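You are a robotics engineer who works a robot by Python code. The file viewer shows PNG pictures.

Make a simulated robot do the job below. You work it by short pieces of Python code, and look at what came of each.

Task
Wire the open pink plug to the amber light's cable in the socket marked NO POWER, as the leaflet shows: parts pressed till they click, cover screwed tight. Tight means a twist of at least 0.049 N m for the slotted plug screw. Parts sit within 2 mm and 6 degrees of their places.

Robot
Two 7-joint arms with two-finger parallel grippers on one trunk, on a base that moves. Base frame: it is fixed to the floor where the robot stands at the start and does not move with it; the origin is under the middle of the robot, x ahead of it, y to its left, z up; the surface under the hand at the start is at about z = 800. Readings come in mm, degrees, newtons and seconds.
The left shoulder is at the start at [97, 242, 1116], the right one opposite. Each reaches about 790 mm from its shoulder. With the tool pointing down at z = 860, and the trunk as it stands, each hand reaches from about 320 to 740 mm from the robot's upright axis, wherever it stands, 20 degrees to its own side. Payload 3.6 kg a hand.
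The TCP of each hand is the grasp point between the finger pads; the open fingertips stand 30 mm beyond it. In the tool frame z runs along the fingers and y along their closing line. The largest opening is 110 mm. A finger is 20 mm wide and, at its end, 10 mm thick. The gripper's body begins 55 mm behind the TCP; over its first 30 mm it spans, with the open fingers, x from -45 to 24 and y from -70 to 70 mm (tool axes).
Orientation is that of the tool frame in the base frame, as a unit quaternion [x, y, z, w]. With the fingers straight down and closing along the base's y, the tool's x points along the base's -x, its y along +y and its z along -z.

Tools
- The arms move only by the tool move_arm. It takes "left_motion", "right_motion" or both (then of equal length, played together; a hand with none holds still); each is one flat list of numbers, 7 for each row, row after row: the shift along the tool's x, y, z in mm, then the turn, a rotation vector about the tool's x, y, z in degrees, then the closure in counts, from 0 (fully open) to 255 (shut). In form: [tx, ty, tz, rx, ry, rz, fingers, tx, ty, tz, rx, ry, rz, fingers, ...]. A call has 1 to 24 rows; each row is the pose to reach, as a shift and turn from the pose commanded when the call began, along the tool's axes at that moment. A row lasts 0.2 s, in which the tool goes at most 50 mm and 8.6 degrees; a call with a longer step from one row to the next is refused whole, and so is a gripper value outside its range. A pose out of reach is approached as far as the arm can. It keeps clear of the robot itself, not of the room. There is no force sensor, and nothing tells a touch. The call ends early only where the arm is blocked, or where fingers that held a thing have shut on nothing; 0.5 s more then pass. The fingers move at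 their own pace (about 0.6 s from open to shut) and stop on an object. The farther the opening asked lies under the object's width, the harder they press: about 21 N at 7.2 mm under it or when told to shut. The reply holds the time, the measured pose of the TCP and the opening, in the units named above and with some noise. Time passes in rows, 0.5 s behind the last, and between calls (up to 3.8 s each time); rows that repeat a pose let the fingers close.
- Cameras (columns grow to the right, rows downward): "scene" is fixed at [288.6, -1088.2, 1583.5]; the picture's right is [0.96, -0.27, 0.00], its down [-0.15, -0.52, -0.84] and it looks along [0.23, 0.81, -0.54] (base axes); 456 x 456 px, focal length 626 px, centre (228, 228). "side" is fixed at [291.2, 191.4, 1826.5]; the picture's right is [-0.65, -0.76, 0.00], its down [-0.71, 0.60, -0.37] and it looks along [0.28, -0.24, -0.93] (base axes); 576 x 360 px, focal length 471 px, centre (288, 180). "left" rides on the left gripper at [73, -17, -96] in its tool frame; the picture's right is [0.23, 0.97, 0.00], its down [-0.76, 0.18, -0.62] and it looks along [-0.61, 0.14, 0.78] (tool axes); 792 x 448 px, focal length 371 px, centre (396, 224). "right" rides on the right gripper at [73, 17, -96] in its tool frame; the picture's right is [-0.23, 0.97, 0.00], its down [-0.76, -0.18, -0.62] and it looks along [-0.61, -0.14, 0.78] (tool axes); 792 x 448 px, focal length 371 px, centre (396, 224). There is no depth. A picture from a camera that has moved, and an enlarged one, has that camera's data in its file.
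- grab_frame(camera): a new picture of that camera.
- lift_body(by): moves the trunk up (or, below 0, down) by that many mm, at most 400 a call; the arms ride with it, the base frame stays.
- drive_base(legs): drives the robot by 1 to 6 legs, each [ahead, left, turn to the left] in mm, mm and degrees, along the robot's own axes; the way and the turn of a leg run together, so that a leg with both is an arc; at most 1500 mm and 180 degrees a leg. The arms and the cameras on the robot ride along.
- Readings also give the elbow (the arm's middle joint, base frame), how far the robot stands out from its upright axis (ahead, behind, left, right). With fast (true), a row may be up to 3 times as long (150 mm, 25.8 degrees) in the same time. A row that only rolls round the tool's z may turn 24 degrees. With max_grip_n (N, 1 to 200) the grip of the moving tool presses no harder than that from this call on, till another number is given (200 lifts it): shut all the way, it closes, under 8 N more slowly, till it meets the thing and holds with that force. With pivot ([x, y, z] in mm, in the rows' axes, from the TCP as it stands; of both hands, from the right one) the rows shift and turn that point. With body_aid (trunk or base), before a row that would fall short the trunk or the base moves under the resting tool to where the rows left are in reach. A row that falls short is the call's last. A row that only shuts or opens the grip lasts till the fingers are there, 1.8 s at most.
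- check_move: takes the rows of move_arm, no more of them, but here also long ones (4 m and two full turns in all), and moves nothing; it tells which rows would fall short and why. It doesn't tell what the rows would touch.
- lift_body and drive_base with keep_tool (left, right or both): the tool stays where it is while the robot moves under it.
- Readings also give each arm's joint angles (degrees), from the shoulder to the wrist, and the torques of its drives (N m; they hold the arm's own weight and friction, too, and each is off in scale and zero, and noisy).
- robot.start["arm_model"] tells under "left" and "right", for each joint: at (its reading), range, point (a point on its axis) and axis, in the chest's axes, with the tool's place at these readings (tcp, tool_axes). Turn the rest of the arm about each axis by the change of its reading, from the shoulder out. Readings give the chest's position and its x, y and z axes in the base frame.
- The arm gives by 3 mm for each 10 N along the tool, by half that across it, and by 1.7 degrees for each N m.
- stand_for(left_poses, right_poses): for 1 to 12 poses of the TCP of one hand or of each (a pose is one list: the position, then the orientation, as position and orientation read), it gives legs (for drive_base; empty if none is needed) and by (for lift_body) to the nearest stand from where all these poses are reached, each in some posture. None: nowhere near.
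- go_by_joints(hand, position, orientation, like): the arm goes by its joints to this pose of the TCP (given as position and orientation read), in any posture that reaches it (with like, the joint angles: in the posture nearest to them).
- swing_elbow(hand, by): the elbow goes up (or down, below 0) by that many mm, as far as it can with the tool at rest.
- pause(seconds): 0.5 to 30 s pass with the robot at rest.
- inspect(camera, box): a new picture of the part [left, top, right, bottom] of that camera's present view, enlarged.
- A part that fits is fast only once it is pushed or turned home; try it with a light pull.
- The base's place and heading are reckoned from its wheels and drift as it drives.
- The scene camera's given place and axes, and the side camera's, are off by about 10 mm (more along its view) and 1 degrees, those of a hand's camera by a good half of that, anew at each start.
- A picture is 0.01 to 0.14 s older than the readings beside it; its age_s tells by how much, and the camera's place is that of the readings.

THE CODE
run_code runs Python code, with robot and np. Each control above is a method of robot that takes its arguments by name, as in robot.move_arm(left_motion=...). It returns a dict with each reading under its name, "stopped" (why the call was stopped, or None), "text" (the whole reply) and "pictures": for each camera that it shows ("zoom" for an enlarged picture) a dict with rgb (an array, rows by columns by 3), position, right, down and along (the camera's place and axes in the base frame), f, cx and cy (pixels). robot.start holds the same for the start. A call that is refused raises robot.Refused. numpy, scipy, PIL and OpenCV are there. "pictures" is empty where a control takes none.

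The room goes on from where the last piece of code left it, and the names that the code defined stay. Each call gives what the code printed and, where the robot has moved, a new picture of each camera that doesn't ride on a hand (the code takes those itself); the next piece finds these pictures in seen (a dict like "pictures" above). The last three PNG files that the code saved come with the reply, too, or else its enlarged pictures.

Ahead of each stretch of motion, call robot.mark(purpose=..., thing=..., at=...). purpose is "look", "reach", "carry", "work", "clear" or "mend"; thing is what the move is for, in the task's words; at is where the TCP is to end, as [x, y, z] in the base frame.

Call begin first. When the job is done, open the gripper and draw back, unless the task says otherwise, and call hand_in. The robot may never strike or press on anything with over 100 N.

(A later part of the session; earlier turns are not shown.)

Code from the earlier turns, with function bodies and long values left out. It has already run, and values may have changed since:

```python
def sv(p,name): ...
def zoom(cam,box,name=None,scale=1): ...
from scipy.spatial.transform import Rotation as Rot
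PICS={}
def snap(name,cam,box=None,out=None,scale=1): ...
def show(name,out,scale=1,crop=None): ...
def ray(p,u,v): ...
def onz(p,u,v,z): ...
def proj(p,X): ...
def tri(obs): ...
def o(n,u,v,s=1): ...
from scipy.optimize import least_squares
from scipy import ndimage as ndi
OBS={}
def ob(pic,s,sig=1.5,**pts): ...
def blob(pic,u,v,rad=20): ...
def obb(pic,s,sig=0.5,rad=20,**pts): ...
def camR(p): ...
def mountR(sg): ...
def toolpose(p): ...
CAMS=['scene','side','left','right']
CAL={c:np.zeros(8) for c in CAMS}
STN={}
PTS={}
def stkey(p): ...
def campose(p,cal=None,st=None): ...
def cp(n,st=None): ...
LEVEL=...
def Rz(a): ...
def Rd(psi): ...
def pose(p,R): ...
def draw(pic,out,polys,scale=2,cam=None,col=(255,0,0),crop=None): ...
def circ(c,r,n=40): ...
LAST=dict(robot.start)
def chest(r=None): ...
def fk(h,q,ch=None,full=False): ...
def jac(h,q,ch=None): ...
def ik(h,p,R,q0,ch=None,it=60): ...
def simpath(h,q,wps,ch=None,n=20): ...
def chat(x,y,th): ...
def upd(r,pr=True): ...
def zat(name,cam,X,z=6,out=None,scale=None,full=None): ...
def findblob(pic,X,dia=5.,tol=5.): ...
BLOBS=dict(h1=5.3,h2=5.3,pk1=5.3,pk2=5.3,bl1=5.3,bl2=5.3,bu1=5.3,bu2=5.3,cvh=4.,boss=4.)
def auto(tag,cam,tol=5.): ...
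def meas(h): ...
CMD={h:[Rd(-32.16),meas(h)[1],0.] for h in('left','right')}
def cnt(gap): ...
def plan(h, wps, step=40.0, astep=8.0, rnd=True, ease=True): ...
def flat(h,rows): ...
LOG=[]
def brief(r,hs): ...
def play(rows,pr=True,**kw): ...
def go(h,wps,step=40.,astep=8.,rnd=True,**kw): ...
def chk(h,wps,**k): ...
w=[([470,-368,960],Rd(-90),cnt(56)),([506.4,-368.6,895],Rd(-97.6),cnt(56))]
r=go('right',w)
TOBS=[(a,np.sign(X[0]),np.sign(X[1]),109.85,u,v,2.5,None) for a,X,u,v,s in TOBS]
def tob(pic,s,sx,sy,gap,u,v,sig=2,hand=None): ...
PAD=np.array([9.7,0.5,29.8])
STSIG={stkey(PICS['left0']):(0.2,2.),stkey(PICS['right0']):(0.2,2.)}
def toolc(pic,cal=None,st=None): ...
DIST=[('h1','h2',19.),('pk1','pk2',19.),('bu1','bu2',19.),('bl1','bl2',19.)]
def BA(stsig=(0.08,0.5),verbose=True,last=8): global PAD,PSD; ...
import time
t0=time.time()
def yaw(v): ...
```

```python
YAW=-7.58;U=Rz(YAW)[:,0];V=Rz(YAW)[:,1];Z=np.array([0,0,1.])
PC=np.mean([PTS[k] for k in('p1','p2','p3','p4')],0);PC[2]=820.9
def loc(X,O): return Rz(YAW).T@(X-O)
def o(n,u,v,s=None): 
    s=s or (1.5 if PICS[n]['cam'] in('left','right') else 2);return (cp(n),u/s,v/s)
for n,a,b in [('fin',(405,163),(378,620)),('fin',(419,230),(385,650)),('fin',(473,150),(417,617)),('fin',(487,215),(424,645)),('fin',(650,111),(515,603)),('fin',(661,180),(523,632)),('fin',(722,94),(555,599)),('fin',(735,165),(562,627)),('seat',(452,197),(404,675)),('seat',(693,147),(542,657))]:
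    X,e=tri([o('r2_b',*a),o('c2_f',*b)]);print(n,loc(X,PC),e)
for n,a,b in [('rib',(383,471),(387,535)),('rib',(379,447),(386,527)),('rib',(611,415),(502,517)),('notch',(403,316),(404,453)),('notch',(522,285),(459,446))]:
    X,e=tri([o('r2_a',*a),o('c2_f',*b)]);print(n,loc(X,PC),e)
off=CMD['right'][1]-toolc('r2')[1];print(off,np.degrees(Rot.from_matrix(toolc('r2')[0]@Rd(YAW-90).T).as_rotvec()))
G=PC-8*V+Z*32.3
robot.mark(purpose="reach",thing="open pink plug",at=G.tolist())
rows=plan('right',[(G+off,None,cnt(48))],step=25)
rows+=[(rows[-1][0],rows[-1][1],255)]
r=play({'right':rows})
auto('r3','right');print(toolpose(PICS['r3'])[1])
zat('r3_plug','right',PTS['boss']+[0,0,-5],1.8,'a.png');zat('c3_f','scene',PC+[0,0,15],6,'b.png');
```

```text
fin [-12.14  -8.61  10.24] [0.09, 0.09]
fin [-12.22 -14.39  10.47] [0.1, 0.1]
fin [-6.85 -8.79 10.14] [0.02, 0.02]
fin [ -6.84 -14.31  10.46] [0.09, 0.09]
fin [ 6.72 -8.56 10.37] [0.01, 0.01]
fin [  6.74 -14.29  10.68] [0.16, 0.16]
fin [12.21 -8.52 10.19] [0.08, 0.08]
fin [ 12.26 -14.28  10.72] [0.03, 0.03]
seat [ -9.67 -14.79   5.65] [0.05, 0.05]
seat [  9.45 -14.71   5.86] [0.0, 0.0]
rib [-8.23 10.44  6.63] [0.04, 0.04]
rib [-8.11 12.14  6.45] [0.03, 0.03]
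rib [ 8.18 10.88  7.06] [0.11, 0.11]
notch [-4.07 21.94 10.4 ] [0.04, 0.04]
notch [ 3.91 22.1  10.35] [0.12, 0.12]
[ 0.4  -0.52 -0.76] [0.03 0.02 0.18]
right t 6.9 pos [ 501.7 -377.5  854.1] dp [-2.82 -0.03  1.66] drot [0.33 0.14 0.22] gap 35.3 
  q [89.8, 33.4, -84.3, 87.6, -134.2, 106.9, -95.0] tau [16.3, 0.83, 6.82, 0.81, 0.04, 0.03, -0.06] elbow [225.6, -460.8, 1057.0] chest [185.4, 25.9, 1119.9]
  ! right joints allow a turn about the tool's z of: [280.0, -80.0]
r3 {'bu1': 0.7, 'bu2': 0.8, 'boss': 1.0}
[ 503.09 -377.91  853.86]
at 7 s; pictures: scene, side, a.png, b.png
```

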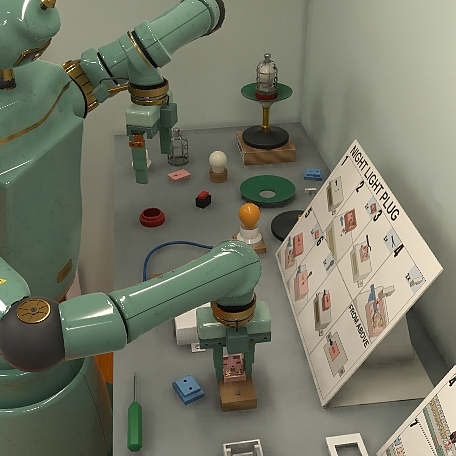

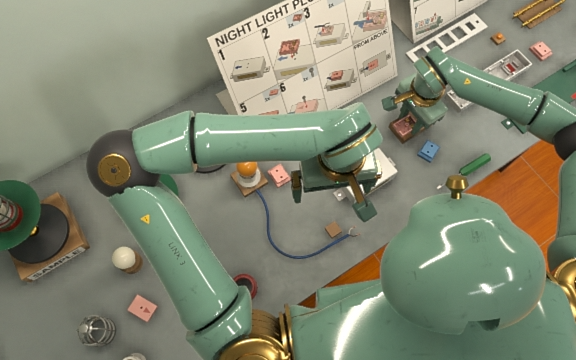

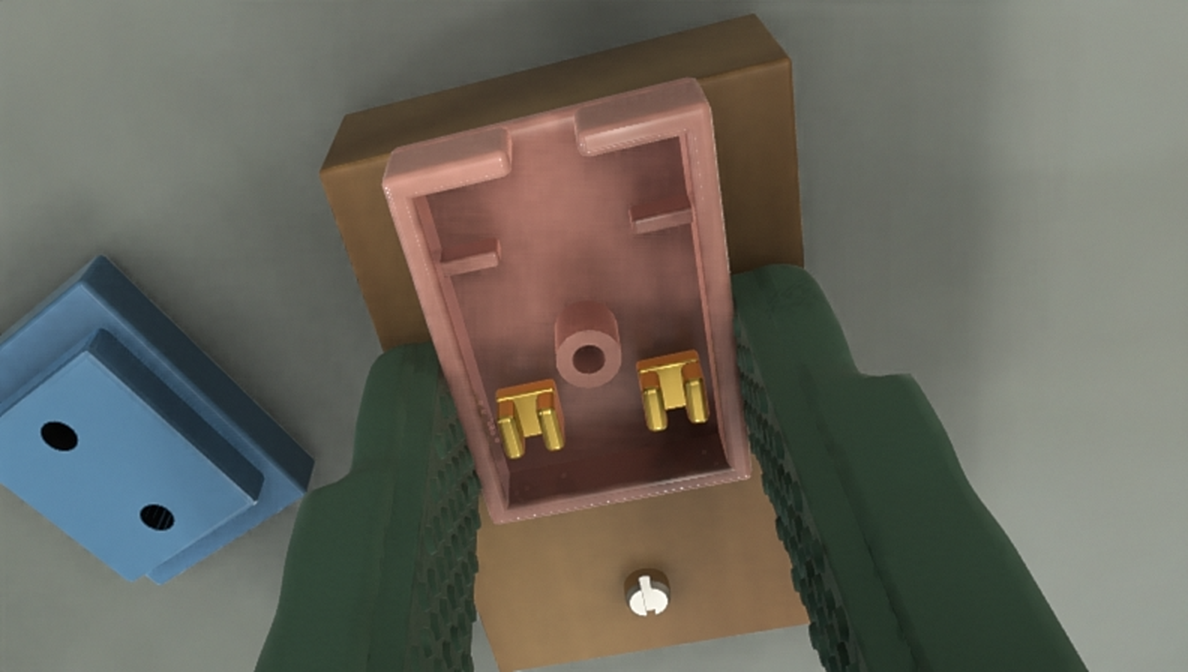

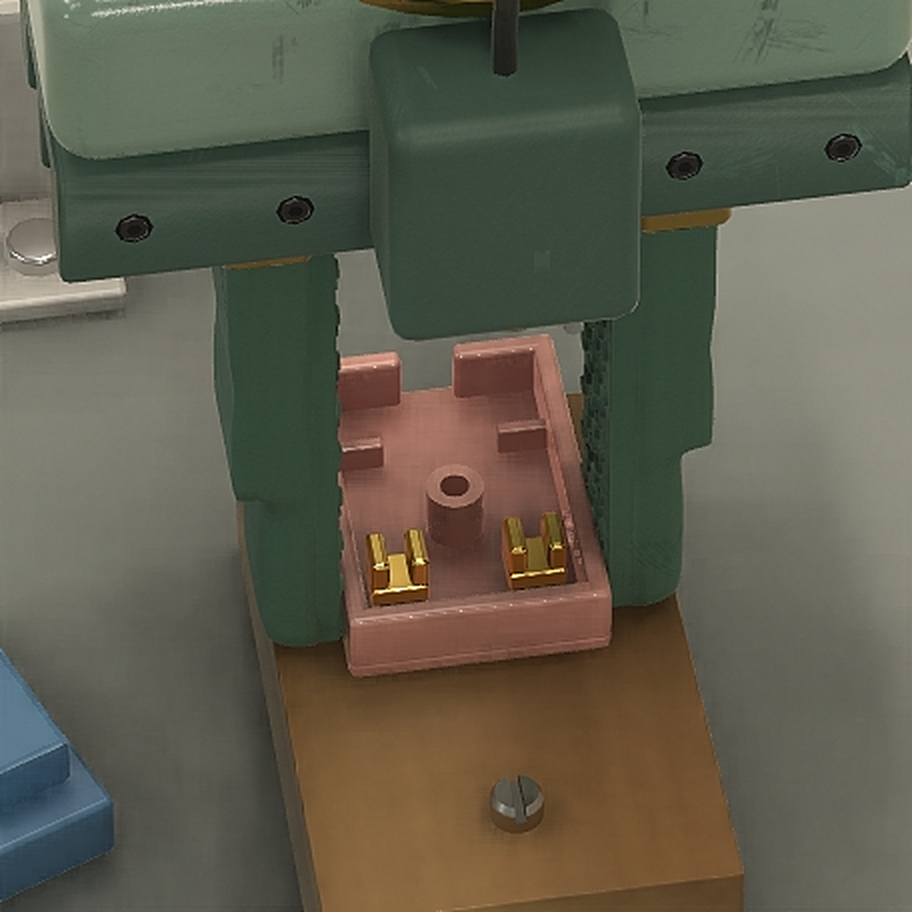

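```python
bs3=OBS.pop(('r3_boss','boss'));BLOBS.pop('boss')
ob('r3_plug',1.5,1.2,b2=(320,170),b3=(791,58),b2f=(345,114),b3f=(756,14),scr=(649,598))
tob('c3_f',2,-1,-1,35.3,342,642,1.5,'r3')
HM=(PTS['h1']+PTS['h2'])/2
G1=HM+3.45*V+Z*(32.3+29)
robot.mark(purpose="carry",thing="open pink plug",at=(G1-29*Z).tolist())
p=CMD['right'][1]
r=go('right',[(p+[-0.3,0,62],),(G1+off+Z*12,),(G1+off,)],step=26)
auto('r4','right');print(toolpose(PICS['r4'])[1]);show('r4','a.png')
zat('c4_f','scene',HM+[0,0,20],6,'b.png');zat('s4_blk','side',PC+[0,-15,0],6,'c.png');
```

```text
right t 8.9 pos [ 480.  -248.   914.2] dp [  3.19 -41.15  12.65] drot [-0.01 -0.16  0.22] gap 0.0 
  q [94.6, 25.8, -82.5, 105.5, -135.5, 117.9, -75.5] tau [14.4, -0.09, 7.17, 0.61, 0.11, 0.05, -0.03] elbow [260.6, -435.8, 1078.1] chest [186.0, 26.0, 1119.2]
  ! right joints allow a turn about the tool's z of: [260.0, -110.0]
  ! stopped in row 9 (right hand): the held thing left the tool; the commanded pose is now the measured one
STOPPED stopped in row 9 (right hand): the held thing left the tool; the commanded pose is now the measured one
r4 {'h1': 1.7, 'h2': 1.9}
[ 479.63 -248.4   912.7 ]
at 9 s; pictures: scene, side, a.png, b.png, c.png
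```

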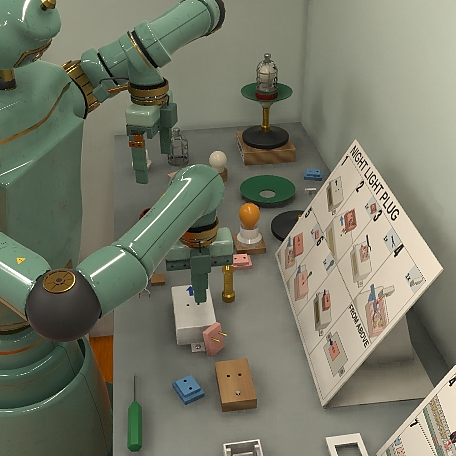

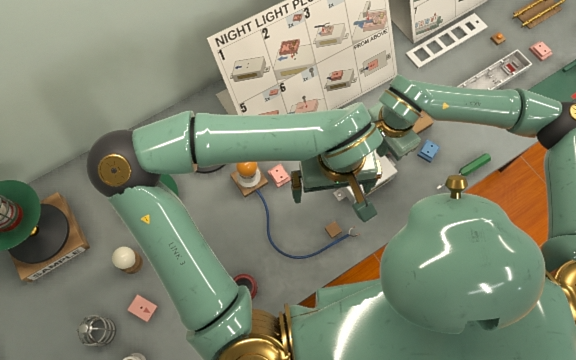

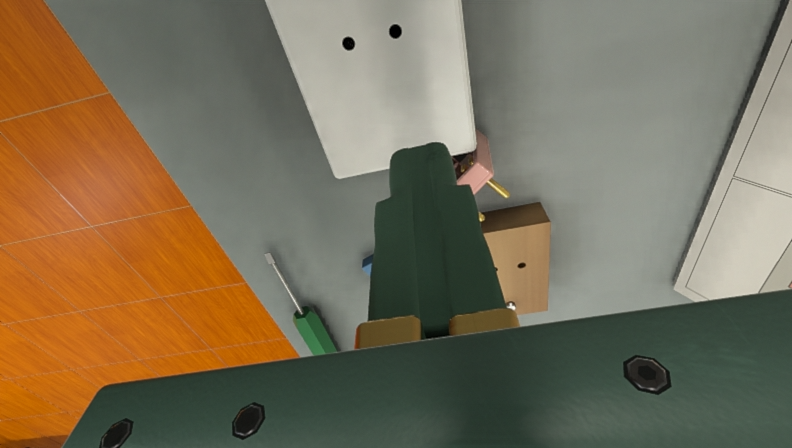

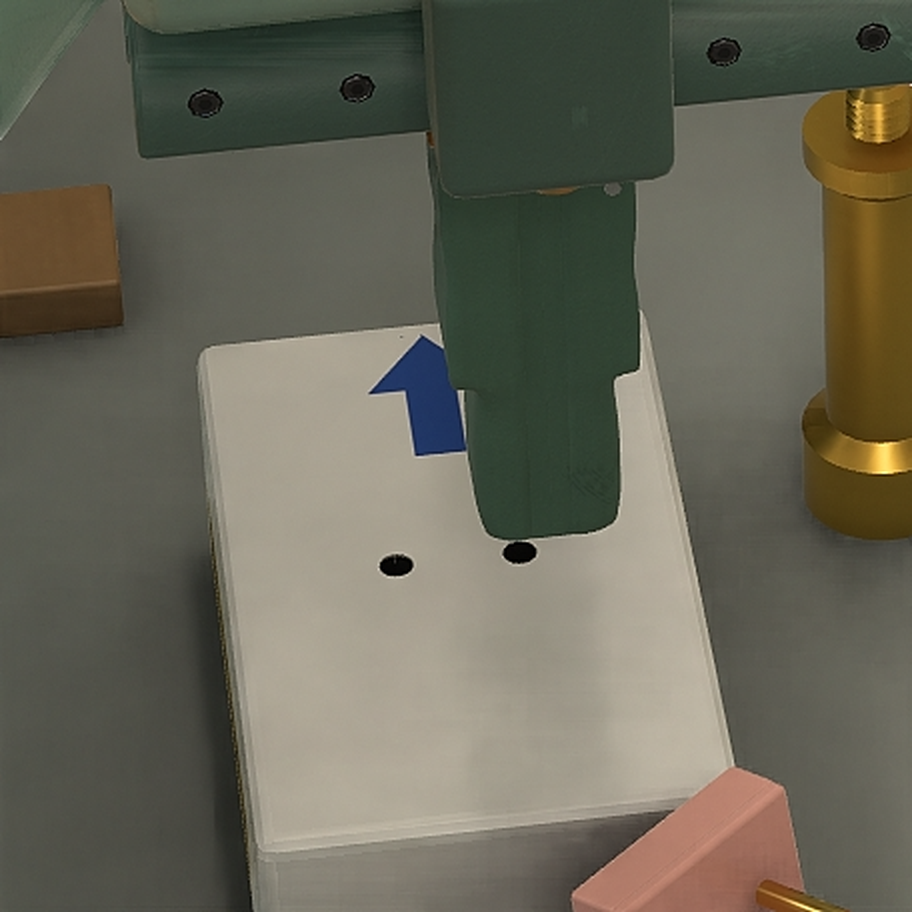

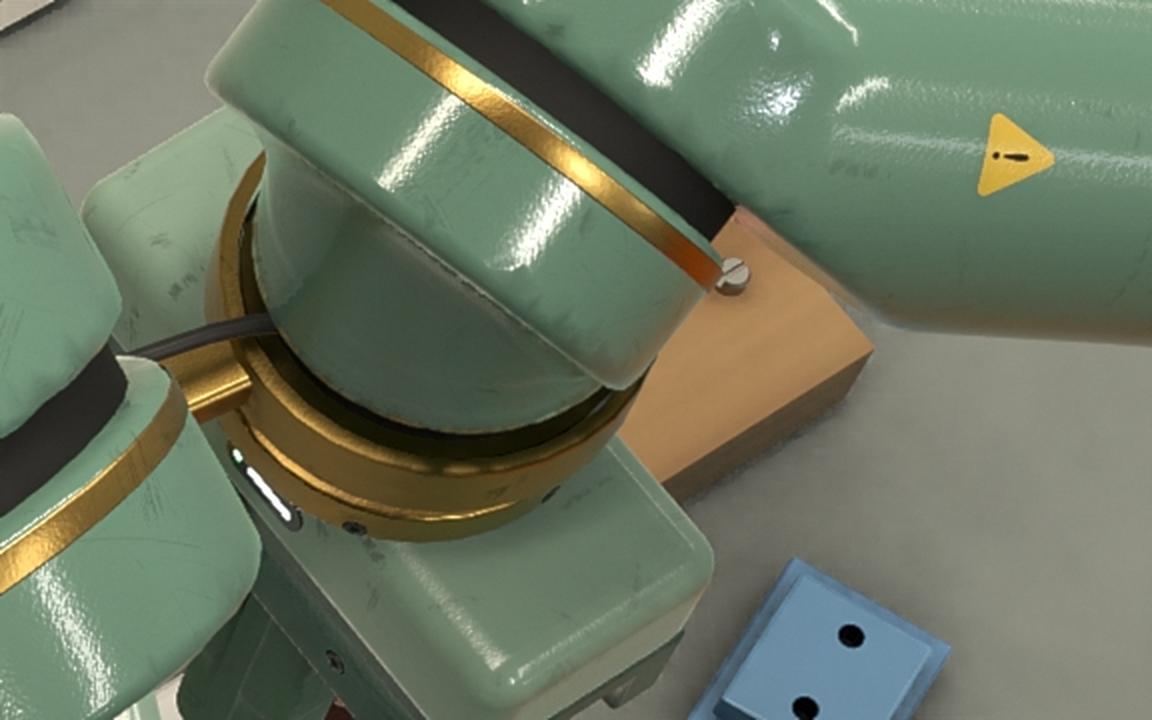

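```python
snap('r5','right');print(toolpose(PICS['r5']))
zat('c5','scene',np.array([500,-295,820.]),6,'a.png');snap('r5_p','right',[430,120,620,228],'b.png',1.5);zat('l5','left',np.array([500,-295,820.]),6,'c.png');
print(LOG[-1][1]['right'][2],LOG[-2][1]['right'][2])
```

```text
(array([[ 0.13,  0.99, -0.  ],
       [ 0.99, -0.13,  0.  ],
       [ 0.  , -0.  , -1.  ]]), array([ 479.63, -248.4 ,  912.7 ]))
255.0 255
at 9 s; pictures: a.png, b.png, c.png
```

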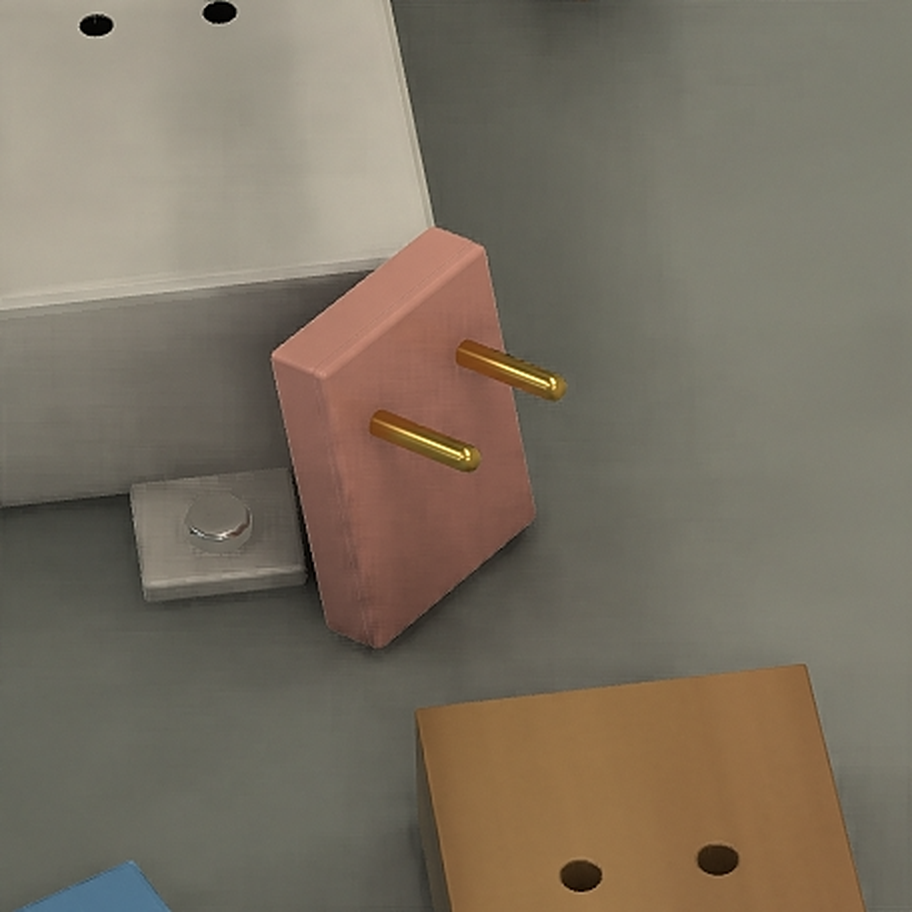

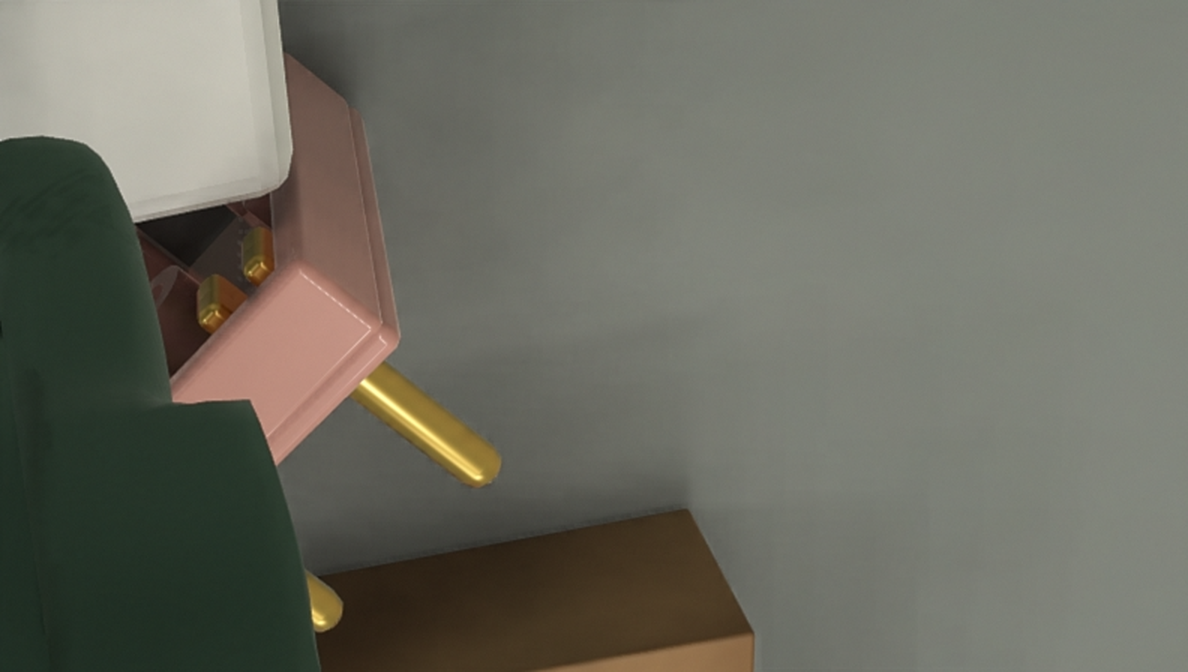

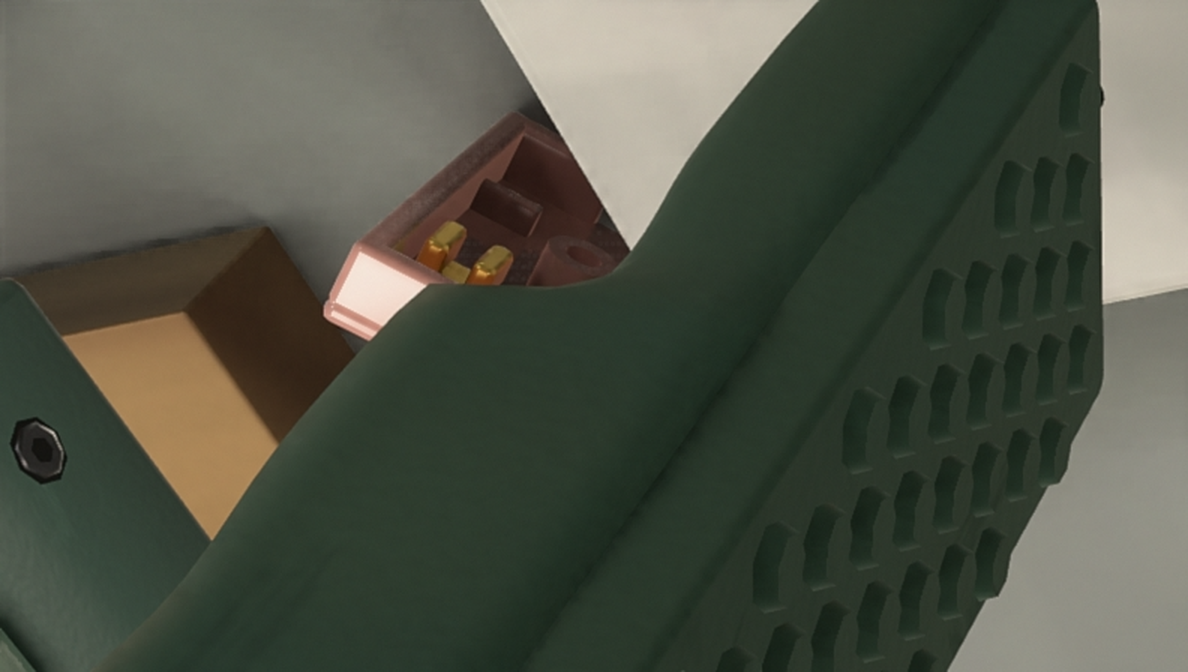

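```python
ob('r5_p',1.5,1.2,b3=(754,633),b3f=(688,509))
ob('c5',2,1.2,so4=(435,250)) if False else None
BA(last=3)
PC=np.mean([PTS[k] for k in('p1','p2','p3','p4')],0);PC[2]=PTS['b1'][2];HM=(PTS['h1']+PTS['h2'])/2
print(PC,HM,PTS['b1f'])
print('block holes',[loc(onz(*o('c5',*uv),PC[2]),PC) for uv in[(581,876),(718,859.5)]])
def fitpose(obs,R,t,pr=True,prior=None):
    cs={n:cp(n) for n,*_ in obs}
    def res(x):
        Rr=Rot.from_rotvec(np.radians(x[:3])).as_matrix()@R;out=[]
        for n,X,u,v in obs:
            c=cs[n];s=1.5 if PICS[n]['cam'] in('left','right') else 2;W=Rr@np.array(X,float)+t+x[3:]
            out.append((proj(c,W)-[u/s,v/s])/c['f']*((W-c['position'])@c['along']))
        if prior is not None: out.append(x*prior)
        return np.concatenate(out)
    s=least_squares(res,np.zeros(6))
    if pr: print('res mm',s.fun)
    return Rot.from_rotvec(np.radians(s.x[:3])).as_matrix()@R,t+s.x[3:]
a,b=17.75,24.7
ob_=[('c5',(-a,-b,10.85),271,354),('c5',(-a,-b,.15),322,379),('c5',(a,-b,10.85),435,226),('c5',(a,-b,.15),486,248),('c5',(-a,b,10.85),327,628),('c5',(-a,b,.15),378,651),('c5',(a,b,.15),538,515),
('r5_p',(a,-b,10.85),303,262),('r5_p',(a,-b,.15),399,339),('l5',(-a,-b,10.85),358,240),('l5',(-a,-b,.15),324,315),('l5',(-a,b,10.85),518,110)]
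d=np.array([.707,-.707,0]);Rp,tp=fitpose(ob_[:9],np.stack([np.cross(Z,d),-Z,-d],1),np.array([500,-295,824.]))
print(Rp,tp,yaw(-Rp[:,2]))
for A,B in[((468,458),(323,612)),((554,387),(480,466))]:
    X,e=tri([o('c5',*A),o('r5_p',*B)]);print('pin',Rp.T@(X-tp),e)
print('sock corner',loc(onz(*o('r5_p',293,192),841),HM),loc(onz(*o('c0_sock',190,614),841),HM),loc(onz(*o('c0_sock',552,95),841),HM))
print('plug corners in sock frame',[loc(Rp@np.array(X)+tp,HM) for X in[(18,-25,0),(18,-25,11),(-18,-25,0),(-18,-25,11)]])
print(LAST['left_position'],LAST['left_elbow'],toolpose(PICS['l5']))
```

```text
cost 77.76907083960238 335 pad [ 9.7   0.72 29.8 ]
scene [ -0.5   -0.23   0.59   8.23 -12.22   6.66] sd [0.05 0.09 0.09 1.76 1.17 1.5 ]
side [-0.19  0.36  0.21 -0.04  2.79  7.81] sd [0.13 0.08 0.06 1.46 2.47 1.38]
left [-0.04 -0.17  0.53 -0.11 -3.42 -6.83] sd [0.12 0.09 0.07 0.29 0.34 0.35]
right [-0.4   0.    0.35 -9.73 -1.21 11.13] sd [0.1  0.09 0.06 0.24 0.25 0.26]
r2_bu1 [ 0.04  0.04  0.03 -0.69  0.3  -0.18] tcp shift [-0.71  0.35 -0.21]
r3_bu1 [ 0.01 -0.02 -0.02 -0.22 -0.18 -0.67] tcp shift [-0.21 -0.17 -0.68]
r4_h1 [-0.06 -0.09  0.    1.01  0.08  0.72] tcp shift [ 1.14 -0.01  0.77]
tool [ 0.3  -0.15 -0.24 -0.17  0.09  0.01 -0.22  0.29  0.25 -0.1   0.   -0.23 -0.03 -0.01 -0.14  0.16  0.   -0.09 -0.32  0.24  0.28  0.2   0.4  -0.01 -0.09  0.35
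 -0.34 -0.74]
[ 504.71 -368.68  820.96] [ 475.4  -209.54  841.24] [ 468.59 -430.02  799.53]
block holes [array([ -9.52, -11.05,   0.  ]), array([  9.5 , -11.02,   0.  ])]
res mm [-0.28  0.26  0.14 -0.01 -0.32 -0.07  0.1  -0.09 -0.18 -0.21  0.14 -0.02  0.05  0.23 -0.18 -0.29  0.53  0.25]
[[ 0.84  0.11 -0.54]
 [ 0.55 -0.14  0.82]
 [ 0.01 -0.98 -0.17]] [ 495.22 -296.34  825.27] -56.770754998948036
pin [ -9.39 -12.   -17.85] [0.06, 0.06]
pin [  9.58 -11.74 -17.62] [0.05, 0.05]
sock corner [ 35.29 -59.    -0.24] [-35.17 -60.15  -0.24] [35.31 57.87 -0.24]
plug corners in sock frame [array([ 41.63, -68.56,   8.86]), array([ 34.55, -60.36,   6.96]), array([ 14.44, -92.14,   8.43]), array([  7.36, -83.94,   6.53])]
[447.2, -49.2, 1080.0] [606.0, 190.9, 1258.6] (array([[-0.85,  0.53, -0.  ],
       [ 0.53,  0.85,  0.  ],
       [ 0.  ,  0.  , -1.  ]]), array([ 449.54,  -48.73, 1077.63]))
at 9 s; pictures: none, as the robot has not moved
```

```python
a,b=17.85,24.85
ob_=[('c5',(-a,-b,10.85),271,354),('c5',(-a,-b,.15),322,379),('c5',(a,-b,10.85),435,226),('c5',(a,-b,.15),486,248),('c5',(-a,b,10.85),327,628),('c5',(-a,b,.15),378,651),('c5',(a,b,.15),538,515),
('r5_p',(a,-b,10.85),303,262),('r5_p',(a,-b,.15),399,339),('c5',(-9.5,-11,-17.3),468,458),('c5',(9.5,-11,-17.3),554,387),('r5_p',(-9.5,-11,-17.3),323,612),('r5_p',(9.5,-11,-17.3),480,466),('c5',(-9.5,-11,0),378,423),('c5',(9.5,-11,0),464,352)]
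Rp,tp=fitpose(ob_,Rp,tp);print(Rp,tp,np.degrees(np.arcsin(Rp[2,2])),(Rp@[0,25,11]+tp))
def box(lo,hi):
    (x0,y0,z0),(x1,y1,z1)=lo,hi;r=lambda z:[(x0,y0,z),(x1,y0,z),(x1,y1,z),(x0,y1,z),(x0,y0,z)]
    return [r(z0),r(z1)]+[[(x,y,z0),(x,y,z1)] for x in(x0,x1) for y in(y0,y1)]
def tf(polys,R,t): return [np.array(p,float).reshape(-1,3)@R.T+t for p in polys]
PLUGM=box((-18,-25,0),(18,25,11))+[[(s*9.5,-11,0),(s*9.5,-11,-19.3)] for s in(-1,1)]+[circ((0,-2,11),4),circ((0,-2,11),2)]
draw('c5','a.png',tf(PLUGM,Rp,tp));draw('r5_p','b.png',tf(PLUGM,Rp,tp),1.5);draw('l5','c.png',tf(PLUGM,Rp,tp),1.5)
Rt,tt=toolpose(PICS['r5']);CMD['right']=[Rt,tt,255.]
be=np.radians(68);zt=np.array([0,np.sin(be),-np.cos(be)]);xt=np.array([0,np.cos(be),np.sin(be)]);Rg=np.stack([xt,np.cross(zt,xt),zt],1)
A=np.array([0,-18.5,10.3])+10.5*zt;tg=A-10*xt-30*zt;print('A',A,'B',A-20*xt)
Rpick,ppick=Rp@Rg,Rp@tg+tp;PS=HM+11*V;Rpl,ppl=Rz(YAW)@Rg,Rz(YAW)@tg+PS
print(Rpick,ppick,Rpl,ppl)
simpath('right',LAST['right_joint angles'],[(ppick-40*Rpick[:,2],Rpick),(ppick,Rpick),(ppick+[8,-12,60],Rpick),(ppl+40*Z,Rpl),(ppl+13*Z,Rpl),(HM+3*V+45*Z,Rd(YAW-90))])
chk('right',[(ppick-40*Rpick[:,2],Rpick),(ppick,Rpick),(ppick+[8,-12,60],Rpick),(ppl+40*Z,Rpl),(ppl+13*Z,Rpl)])
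```

```text
res mm [-0.26  0.03  0.24 -0.36 -0.43 -0.36  0.07 -0.5  -0.12  0.09  0.28  0.17  0.05  0.34 -0.22 -0.05  0.61  0.44 -0.    0.28 -0.02  0.17 -0.21 -0.25 -0.19 -0.18
  0.11  0.03  0.1   0.08]
[[ 0.83  0.1  -0.55]
 [ 0.56 -0.15  0.82]
 [ 0.   -0.98 -0.18]] [ 495.19 -296.71  825.77] -10.284349971219912 [ 491.71 -291.38  799.21]
A [ 0.   -8.76  6.37] B [  0.   -16.26 -12.18]
[[-0.47  0.83  0.3 ]
 [ 0.7   0.56 -0.44]
 [-0.53  0.   -0.85]] [ 486.47 -284.01  863.96] [[ 0.05  0.99  0.12]
 [ 0.37 -0.13  0.92]
 [ 0.93  0.   -0.37]] [ 471.53 -238.61  849.58]
right [ 474.44 -266.36  897.78] [ 108.   22. -107.  121. -157.  113.  -92.] err 0.0 0.0 elbow [ 279. -424. 1136.]
right [ 486.47 -284.01  863.96] [ 104.   23. -109.  116. -160.  109.  -92.] err 0.0 0.0 elbow [ 275. -429. 1113.]
right [ 494.47 -296.01  923.96] [ 111.   25. -105.  117. -153.  111.  -98.] err 0.0 0.0 elbow [ 264. -435. 1150.]
right [ 471.53 -238.61  889.58] [  61.   37.  -58.   91.  -82.   89. -105.] err 0.0 0.0 elbow [ 160. -443.  954.]
right [ 471.53 -238.61  862.58] [  60.   36.  -59.   88.  -82.   89. -109.] err 0.0 0.0 elbow [ 160. -438.  946.]
right [ 475.79 -206.57  886.24] [  96.   21.  -90.  107. -131.  108.  -64.] err 0.0 0.0 elbow [ 281. -421. 1084.]
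24 every row is in reach
at 9 s; pictures: scene, side, a.png, b.png, c.png
```

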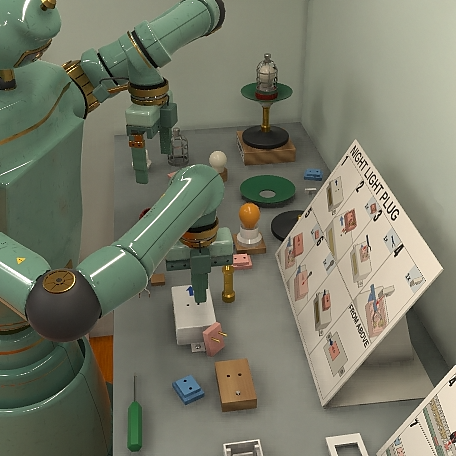

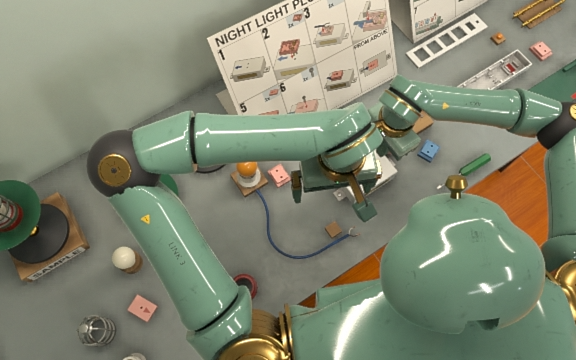

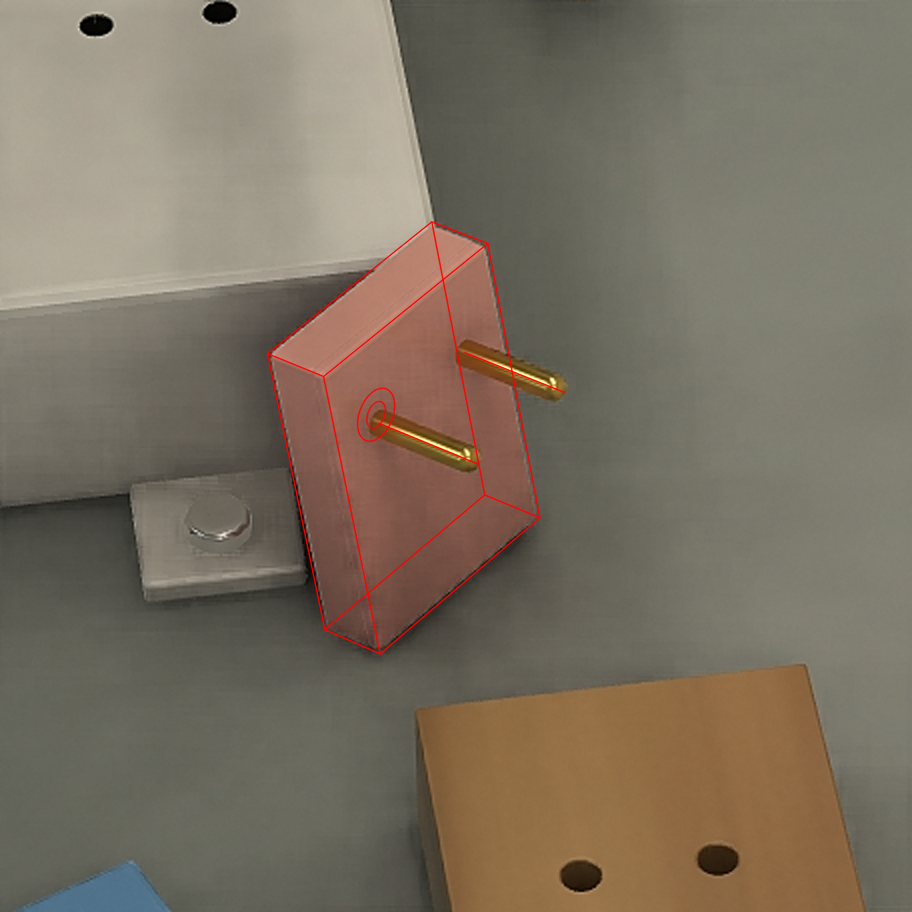

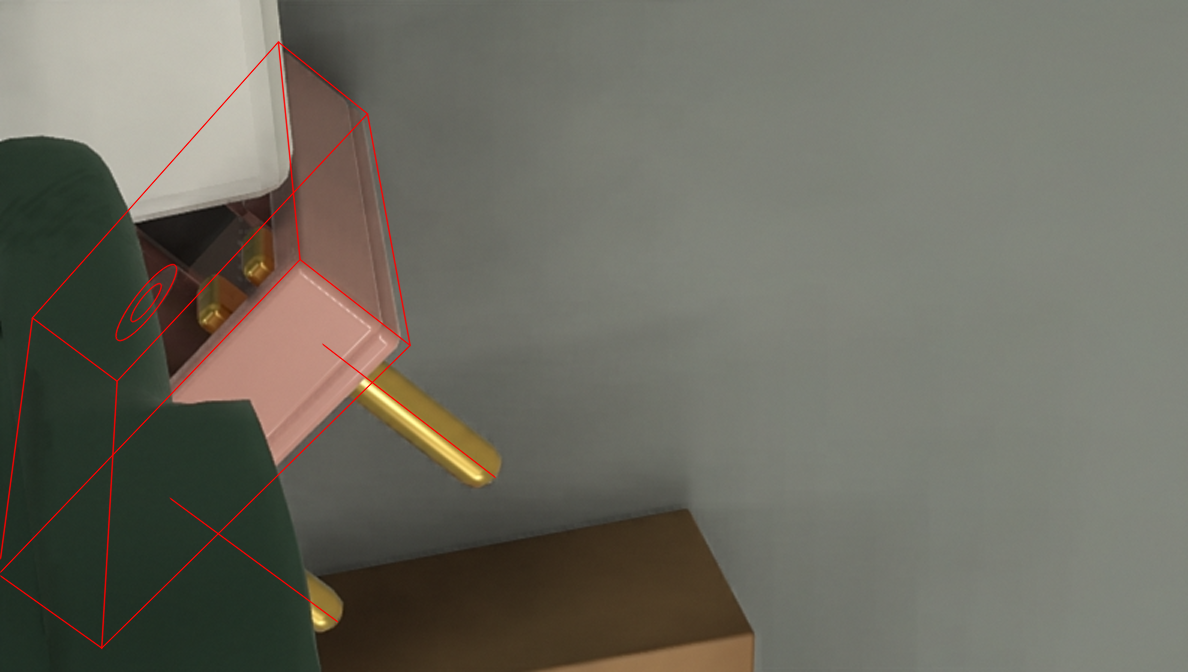

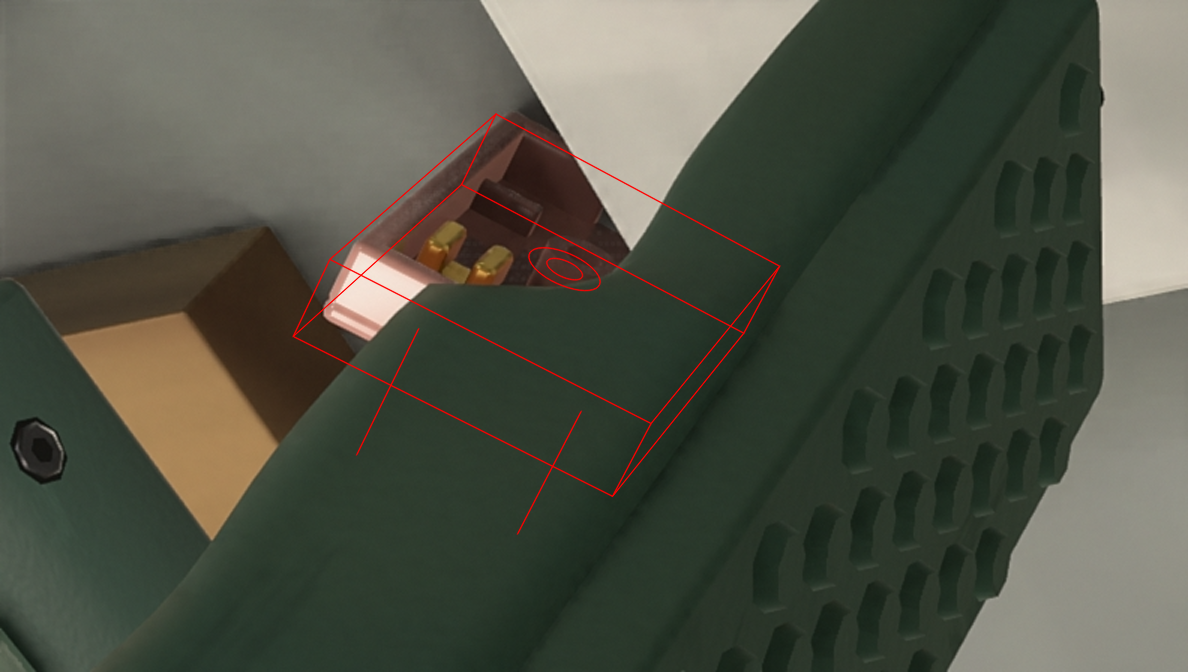

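```python
def locate(tag,sig=(0.15,0.8),pr=True):
    p0=PICS[tag];sk=stkey(p0);L=[(PICS[n],PTS[k],v,k) for (n,k),v in OBS.items() if k in PTS and stkey(PICS[n])==sk]
    def res(x):
        R,t,_=campose(p0,st=x);out=[x/np.repeat(sig,3)]
        for p,X,(u,v,s),k in L:
            d=(X-t)@R;out.append((d[:2]/d[2]-[(u-p['cx'])/p['f'],(v-p['cy'])/p['f']])/np.hypot(s/p['f'],0.06/d[2]))
        return np.concatenate(out)
    s=least_squares(res,np.zeros(6));STN[sk]=s.x;R,t=toolc(tag);h=p0['cam']
    if pr: print(tag,[l[3] for l in L],'st',s.x,'maxres',np.abs(s.fun[6:]).max().round(1) if L else None,'tcp',t,'-cmd',t-CMD[h][1],np.degrees(Rot.from_matrix(R@CMD[h][0].T).as_rotvec()))
    return R,t
robot.mark(purpose="mend",thing="open pink plug",at=ppick.tolist())
pre=ppick-12*Rpick[:,2]+10*Z
rows=plan('right',[(pre,Rpick,cnt(52))]);rows=[(p,R,cnt(52)) for p,R,g in rows]
print([round(min((p+R@[sx*10,sy*36,30])[2] for sx in(-1,1) for sy in(-1,1))) for p,R,g in rows])
r=play({'right':rows})
auto('r6','right');locate('r6');show('r6','a.png')
zat('r6_p','right',tp+10*Z,2,'b.png');zat('c6','scene',tp+20*Z,6,'c.png');
draw('r6_p','b.png',tf(PLUGM,Rp,tp),1.5)
```

```text
[880, 874, 870, 865, 861, 857, 855, 853]
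right t 11.0 pos [ 483.1 -277.9  884.6] dp [0.24 0.81 0.49] drot [-0.14 -0.02  0.05] gap 52.2 
  q [112.7, 20.6, -114.1, 118.6, -151.4, 103.4, -85.6] tau [14.08, 0.07, 6.31, -0.52, -0.35, 0.13, 0.0] elbow [283.3, -420.2, 1157.6] chest [186.0, 25.7, 1119.1]
  ! right joints allow a turn about the tool's z of: [270.0, -120.0]
r6 {'bu1': 0.4, 'bu2': 0.4}
r6 ['bu1', 'bu2'] st [ 0.01  0.01 -0.02 -0.21  0.19 -0.15] maxres 0.2 tcp [ 483.13 -279.83  884.08] -cmd [ 0.27 -1.12 -0.02] [-0.25 -0.13  0.1 ]
at 11 s; pictures: scene, side, a.png, c.png, b.png
```

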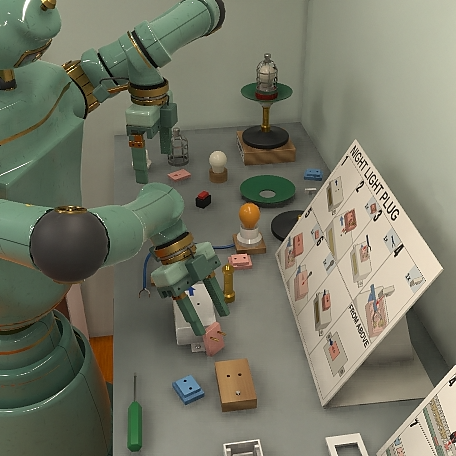

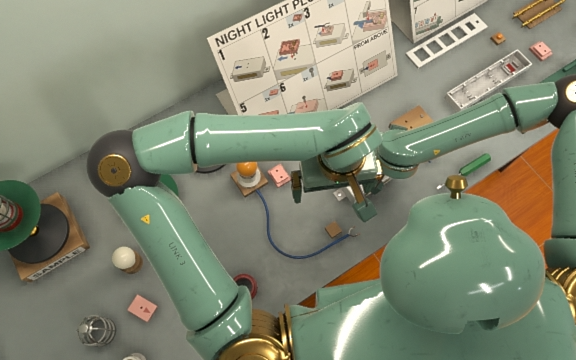

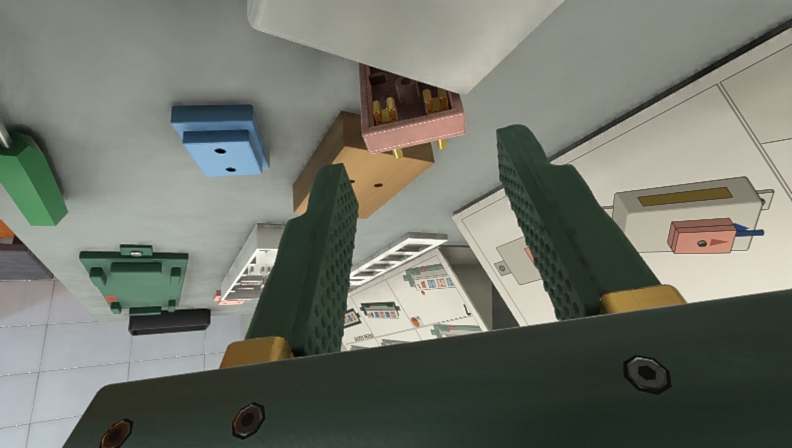

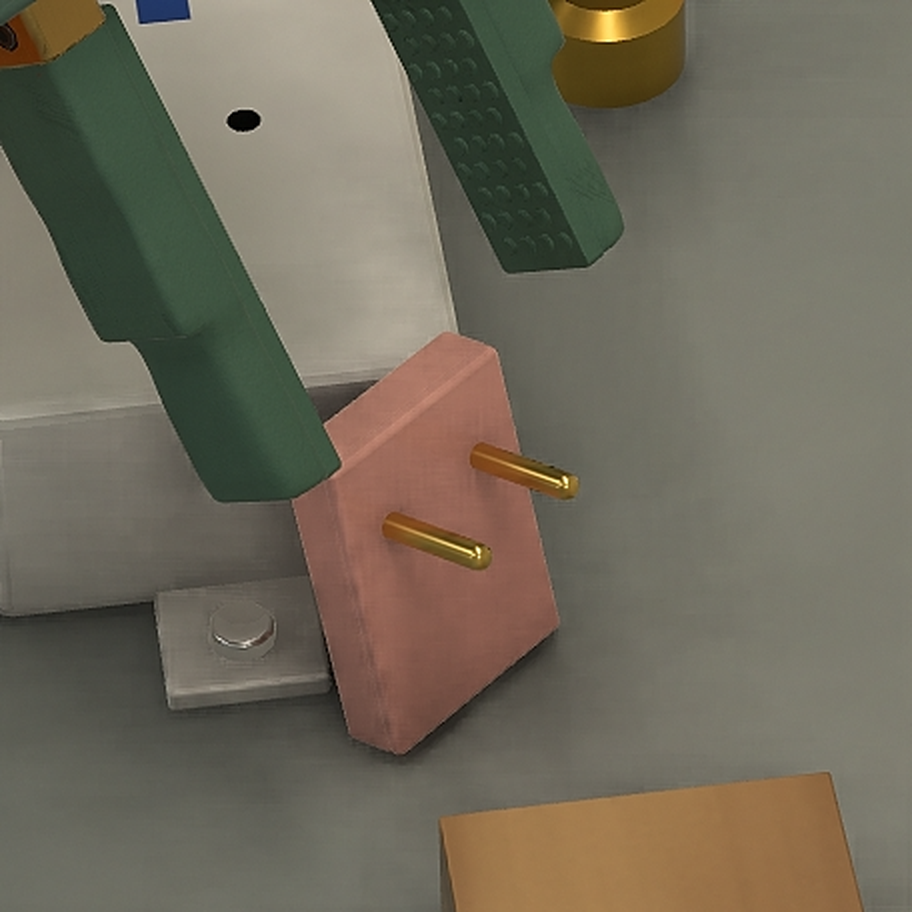

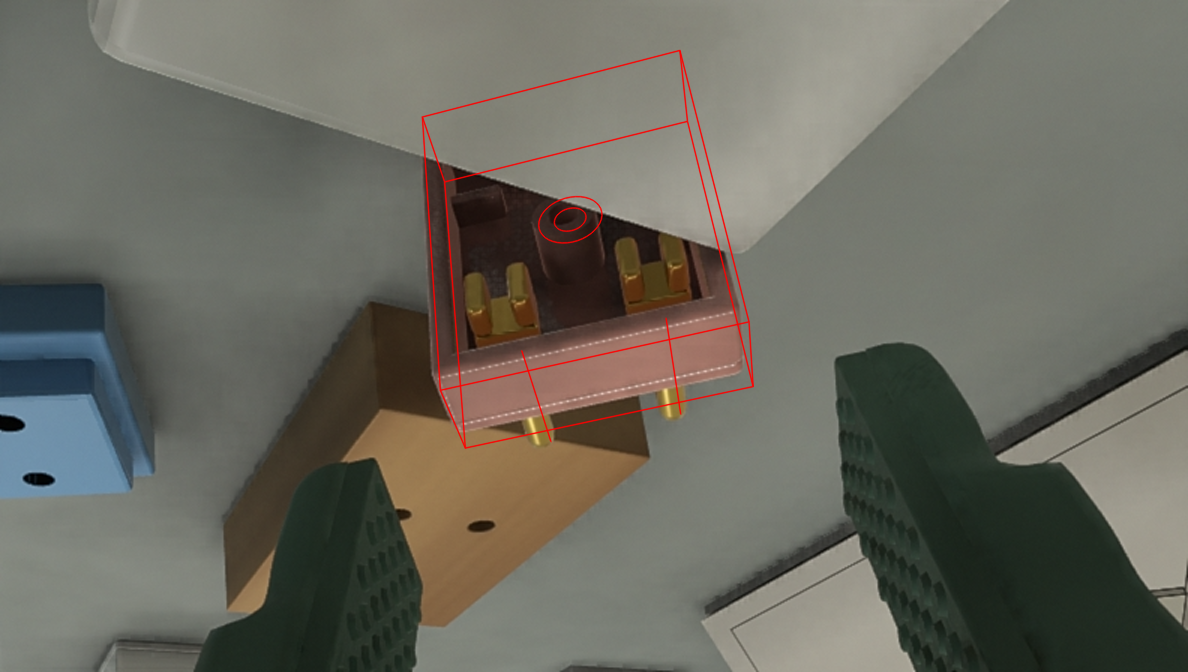

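```python
ob('r6_p',1.5,1.2,b2=(380,408),b2f=(371,301),b3=(650,457),b1=(227,610),b4=(444,627),b1f=(222,522));ob('r6_p',1.5,2,q1=(432,374),q2=(738,308),q3=(458,432),q4=(742,373))
obb('r6_p',1.5,bh2=(482,526));obb('c5',2,bh1=(581,876),bh2=(718,859.5))
ob('c5',2,1.2,q1=(271,354),q2=(435,226),q3=(322,379),q4=(486,248));ob('r5_p',1.5,3,q2=(303,260),q4=(401,339))
tob('c6',2,1,1,52.1,505,274,1,'r6');tob('c6',2,-1,1,52.1,590,266,1,'r6');tob('c6',2,-1,-1,52.1,342,469,1,'r6')
tob('r6_p',1.5,1,-1,52.1,375,457,1.5);tob('r6_p',1.5,-1,-1,52.1,423,587,1.5);tob('r6_p',1.5,1,1,52.1,834,357,1.5)
BA(stsig=(0.15,0.8),last=4)
for k in ['h1','h2','bh1','bh2','q1','q2','q3','q4','b1f','b1','scr']: print(k,PTS.get(k))
HM=(PTS['h1']+PTS['h2'])/2
ob2=ob_+[('r6_p',(-a,-b,10.85),432,374),('r6_p',(a,-b,10.85),738,308),('r6_p',(-a,-b,.15),458,432),('r6_p',(a,-b,.15),742,373)]
Rp,tp=fitpose(ob2,Rp,tp);print(Rp,tp)
print('corner',loc(onz(*o('r6_p',746,255),HM[2]-.5),HM))
Rt,tt=toolc('r6');print(tt-CMD['right'][1],np.degrees(Rot.from_matrix(Rt@CMD['right'][0].T).as_rotvec()))
Rpick,ppick=Rp@Rg,Rp@tg+tp
for yy in(18,20,24):
  print([loc(ppick+Rpick@[10,yy,zz],HM).round(1).tolist() for zz in(30,24,20,18,16,10)])
```

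```text
cost 94.90689363236784 372 pad [ 9.7   0.78 29.8 ]
scene [ -0.5   -0.24   0.6    8.66 -12.09   6.41] sd [0.06 0.09 0.09 1.9  1.25 1.76]
side [-0.2   0.39  0.2  -0.63  2.54  7.51] sd [0.14 0.08 0.07 1.57 2.59 1.62]
left [ 0.03 -0.19  0.55 -0.06 -3.23 -6.94] sd [0.16 0.13 0.08 0.41 0.43 0.34]
right [-0.37 -0.06  0.36 -9.58 -1.12 11.01] sd [0.11 0.1  0.06 0.27 0.29 0.26]
r2_bu1 [ 0.02  0.01  0.09 -0.81  0.14 -0.34] tcp shift [-0.72  0.14 -0.36]
r3_bu1 [-0.01 -0.03  0.02 -0.31 -0.38 -0.9 ] tcp shift [-0.24 -0.41 -0.89]
r4_h1 [-0.1  -0.11  0.02  0.95  0.06  0.6 ] tcp shift [ 1.14 -0.1   0.69]
r6_bu1 [ 0.1  -0.06 -0.08  0.04  0.47  0.48] tcp shift [-0.05  0.46  0.38]
tool [ 0.19 -0.04 -0.35 -0.18 -0.09 -0.2  -0.25  0.03  0.14 -0.   -0.09 -0.18 -0.01 -0.04 -0.01  0.14 -0.34 -0.01 -0.62  0.23  0.22  0.08  0.13  0.34  0.    0.37
 -0.51 -0.4   0.18 -0.36 -0.11  0.28  0.89 -1.52  0.32 -0.15  0.29 -0.64 -0.18  0.15]
h1 [ 466.04 -208.4   841.1 ]
h2 [ 484.86 -210.9   841.13]
bh1 None
bh2 [ 512.59 -381.33  821.04]
q1 [ 471.73 -293.57  847.04]
q2 [ 501.73 -274.53  847.38]
q3 [ 477.42 -302.45  848.88]
q4 [ 507.16 -283.04  849.19]
b1f [ 468.56 -430.22  799.41]
b1 [ 468.5  -430.46  820.86]
scr [ 498.08 -419.26  824.8 ]
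res mm [-0.55  0.28 -0.13 -0.13 -0.54 -0.18 -0.13 -0.35  0.11  0.28  0.43  0.33  0.38  0.43 -0.43 -0.53  0.32  0.05 -0.32  0.42 -0.25  0.27 -0.61 -0.71 -0.49 -0.48
 -0.08  0.22  0.01  0.23  0.64  0.64  0.47  0.68  0.42  0.62  0.5   0.61]
[[ 0.83  0.11 -0.54]
 [ 0.55 -0.15  0.82]
 [ 0.01 -0.98 -0.19]] [ 495.25 -296.58  825.18]
corner [ 35.28 -58.81  -0.5 ]
[ 0.46 -0.84  0.53] [-0.16 -0.19  0.04]
[[39.4, -65.8, -8.3], [37.2, -63.4, -3.3], [35.8, -61.8, 0.1], [35.0, -61.0, 1.8], [34.3, -60.2, 3.4], [32.1, -57.8, 8.5]]
[[40.9, -64.5, -8.3], [38.7, -62.1, -3.3], [37.3, -60.5, 0.1], [36.6, -59.7, 1.8], [35.8, -58.9, 3.5], [33.6, -56.5, 8.5]]
[[43.9, -61.9, -8.3], [41.7, -59.5, -3.2], [40.3, -57.9, 0.1], [39.6, -57.1, 1.8], [38.8, -56.3, 3.5], [36.7, -53.9, 8.6]]
at 11 s; pictures: none, as the robot has not moved
```

```python
off=CMD['right'][1]-tt
rows=plan('right',[(ppick+off,Rpick,cnt(46))],step=14)
rows+=[(rows[-1][0],rows[-1][1],255)]
r=play({'right':rows})
auto('r7','right');locate('r7')
Rt,tt=toolc('r7');zat('r7_p','right',tt+Rt@[0,0,25],3,'a.png');zat('c7','scene',tp+20*Z,6,'b.png');
```

```text
right t 13.2 pos [ 486.8 -285.3  863.5] dp [ 1.05 -2.43  0.79] drot [-0.04  0.13 -0.17] gap 36.0 
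  q [110.2, 20.1, -115.8, 116.5, -153.7, 101.7, -84.1] tau [13.96, 1.0, 6.04, -0.24, -0.4, 0.08, -0.02] elbow [285.0, -420.4, 1144.5] chest [186.0, 25.7, 1119.1]
  ! right joints allow a turn about the tool's z of: [260.0, -120.0]
r7 {'bu1': 0.5, 'bu2': 0.5}
r7 ['bu1', 'bu2'] st [ 0.04  0.   -0.   -0.06  0.16 -0.28] maxres 0.0 tcp [ 487.24 -283.55  863.94] -cmd [ 1.48 -0.68  1.24] [ 0.    0.23 -0.1 ]
at 13 s; pictures: scene, side, a.png, b.png
```

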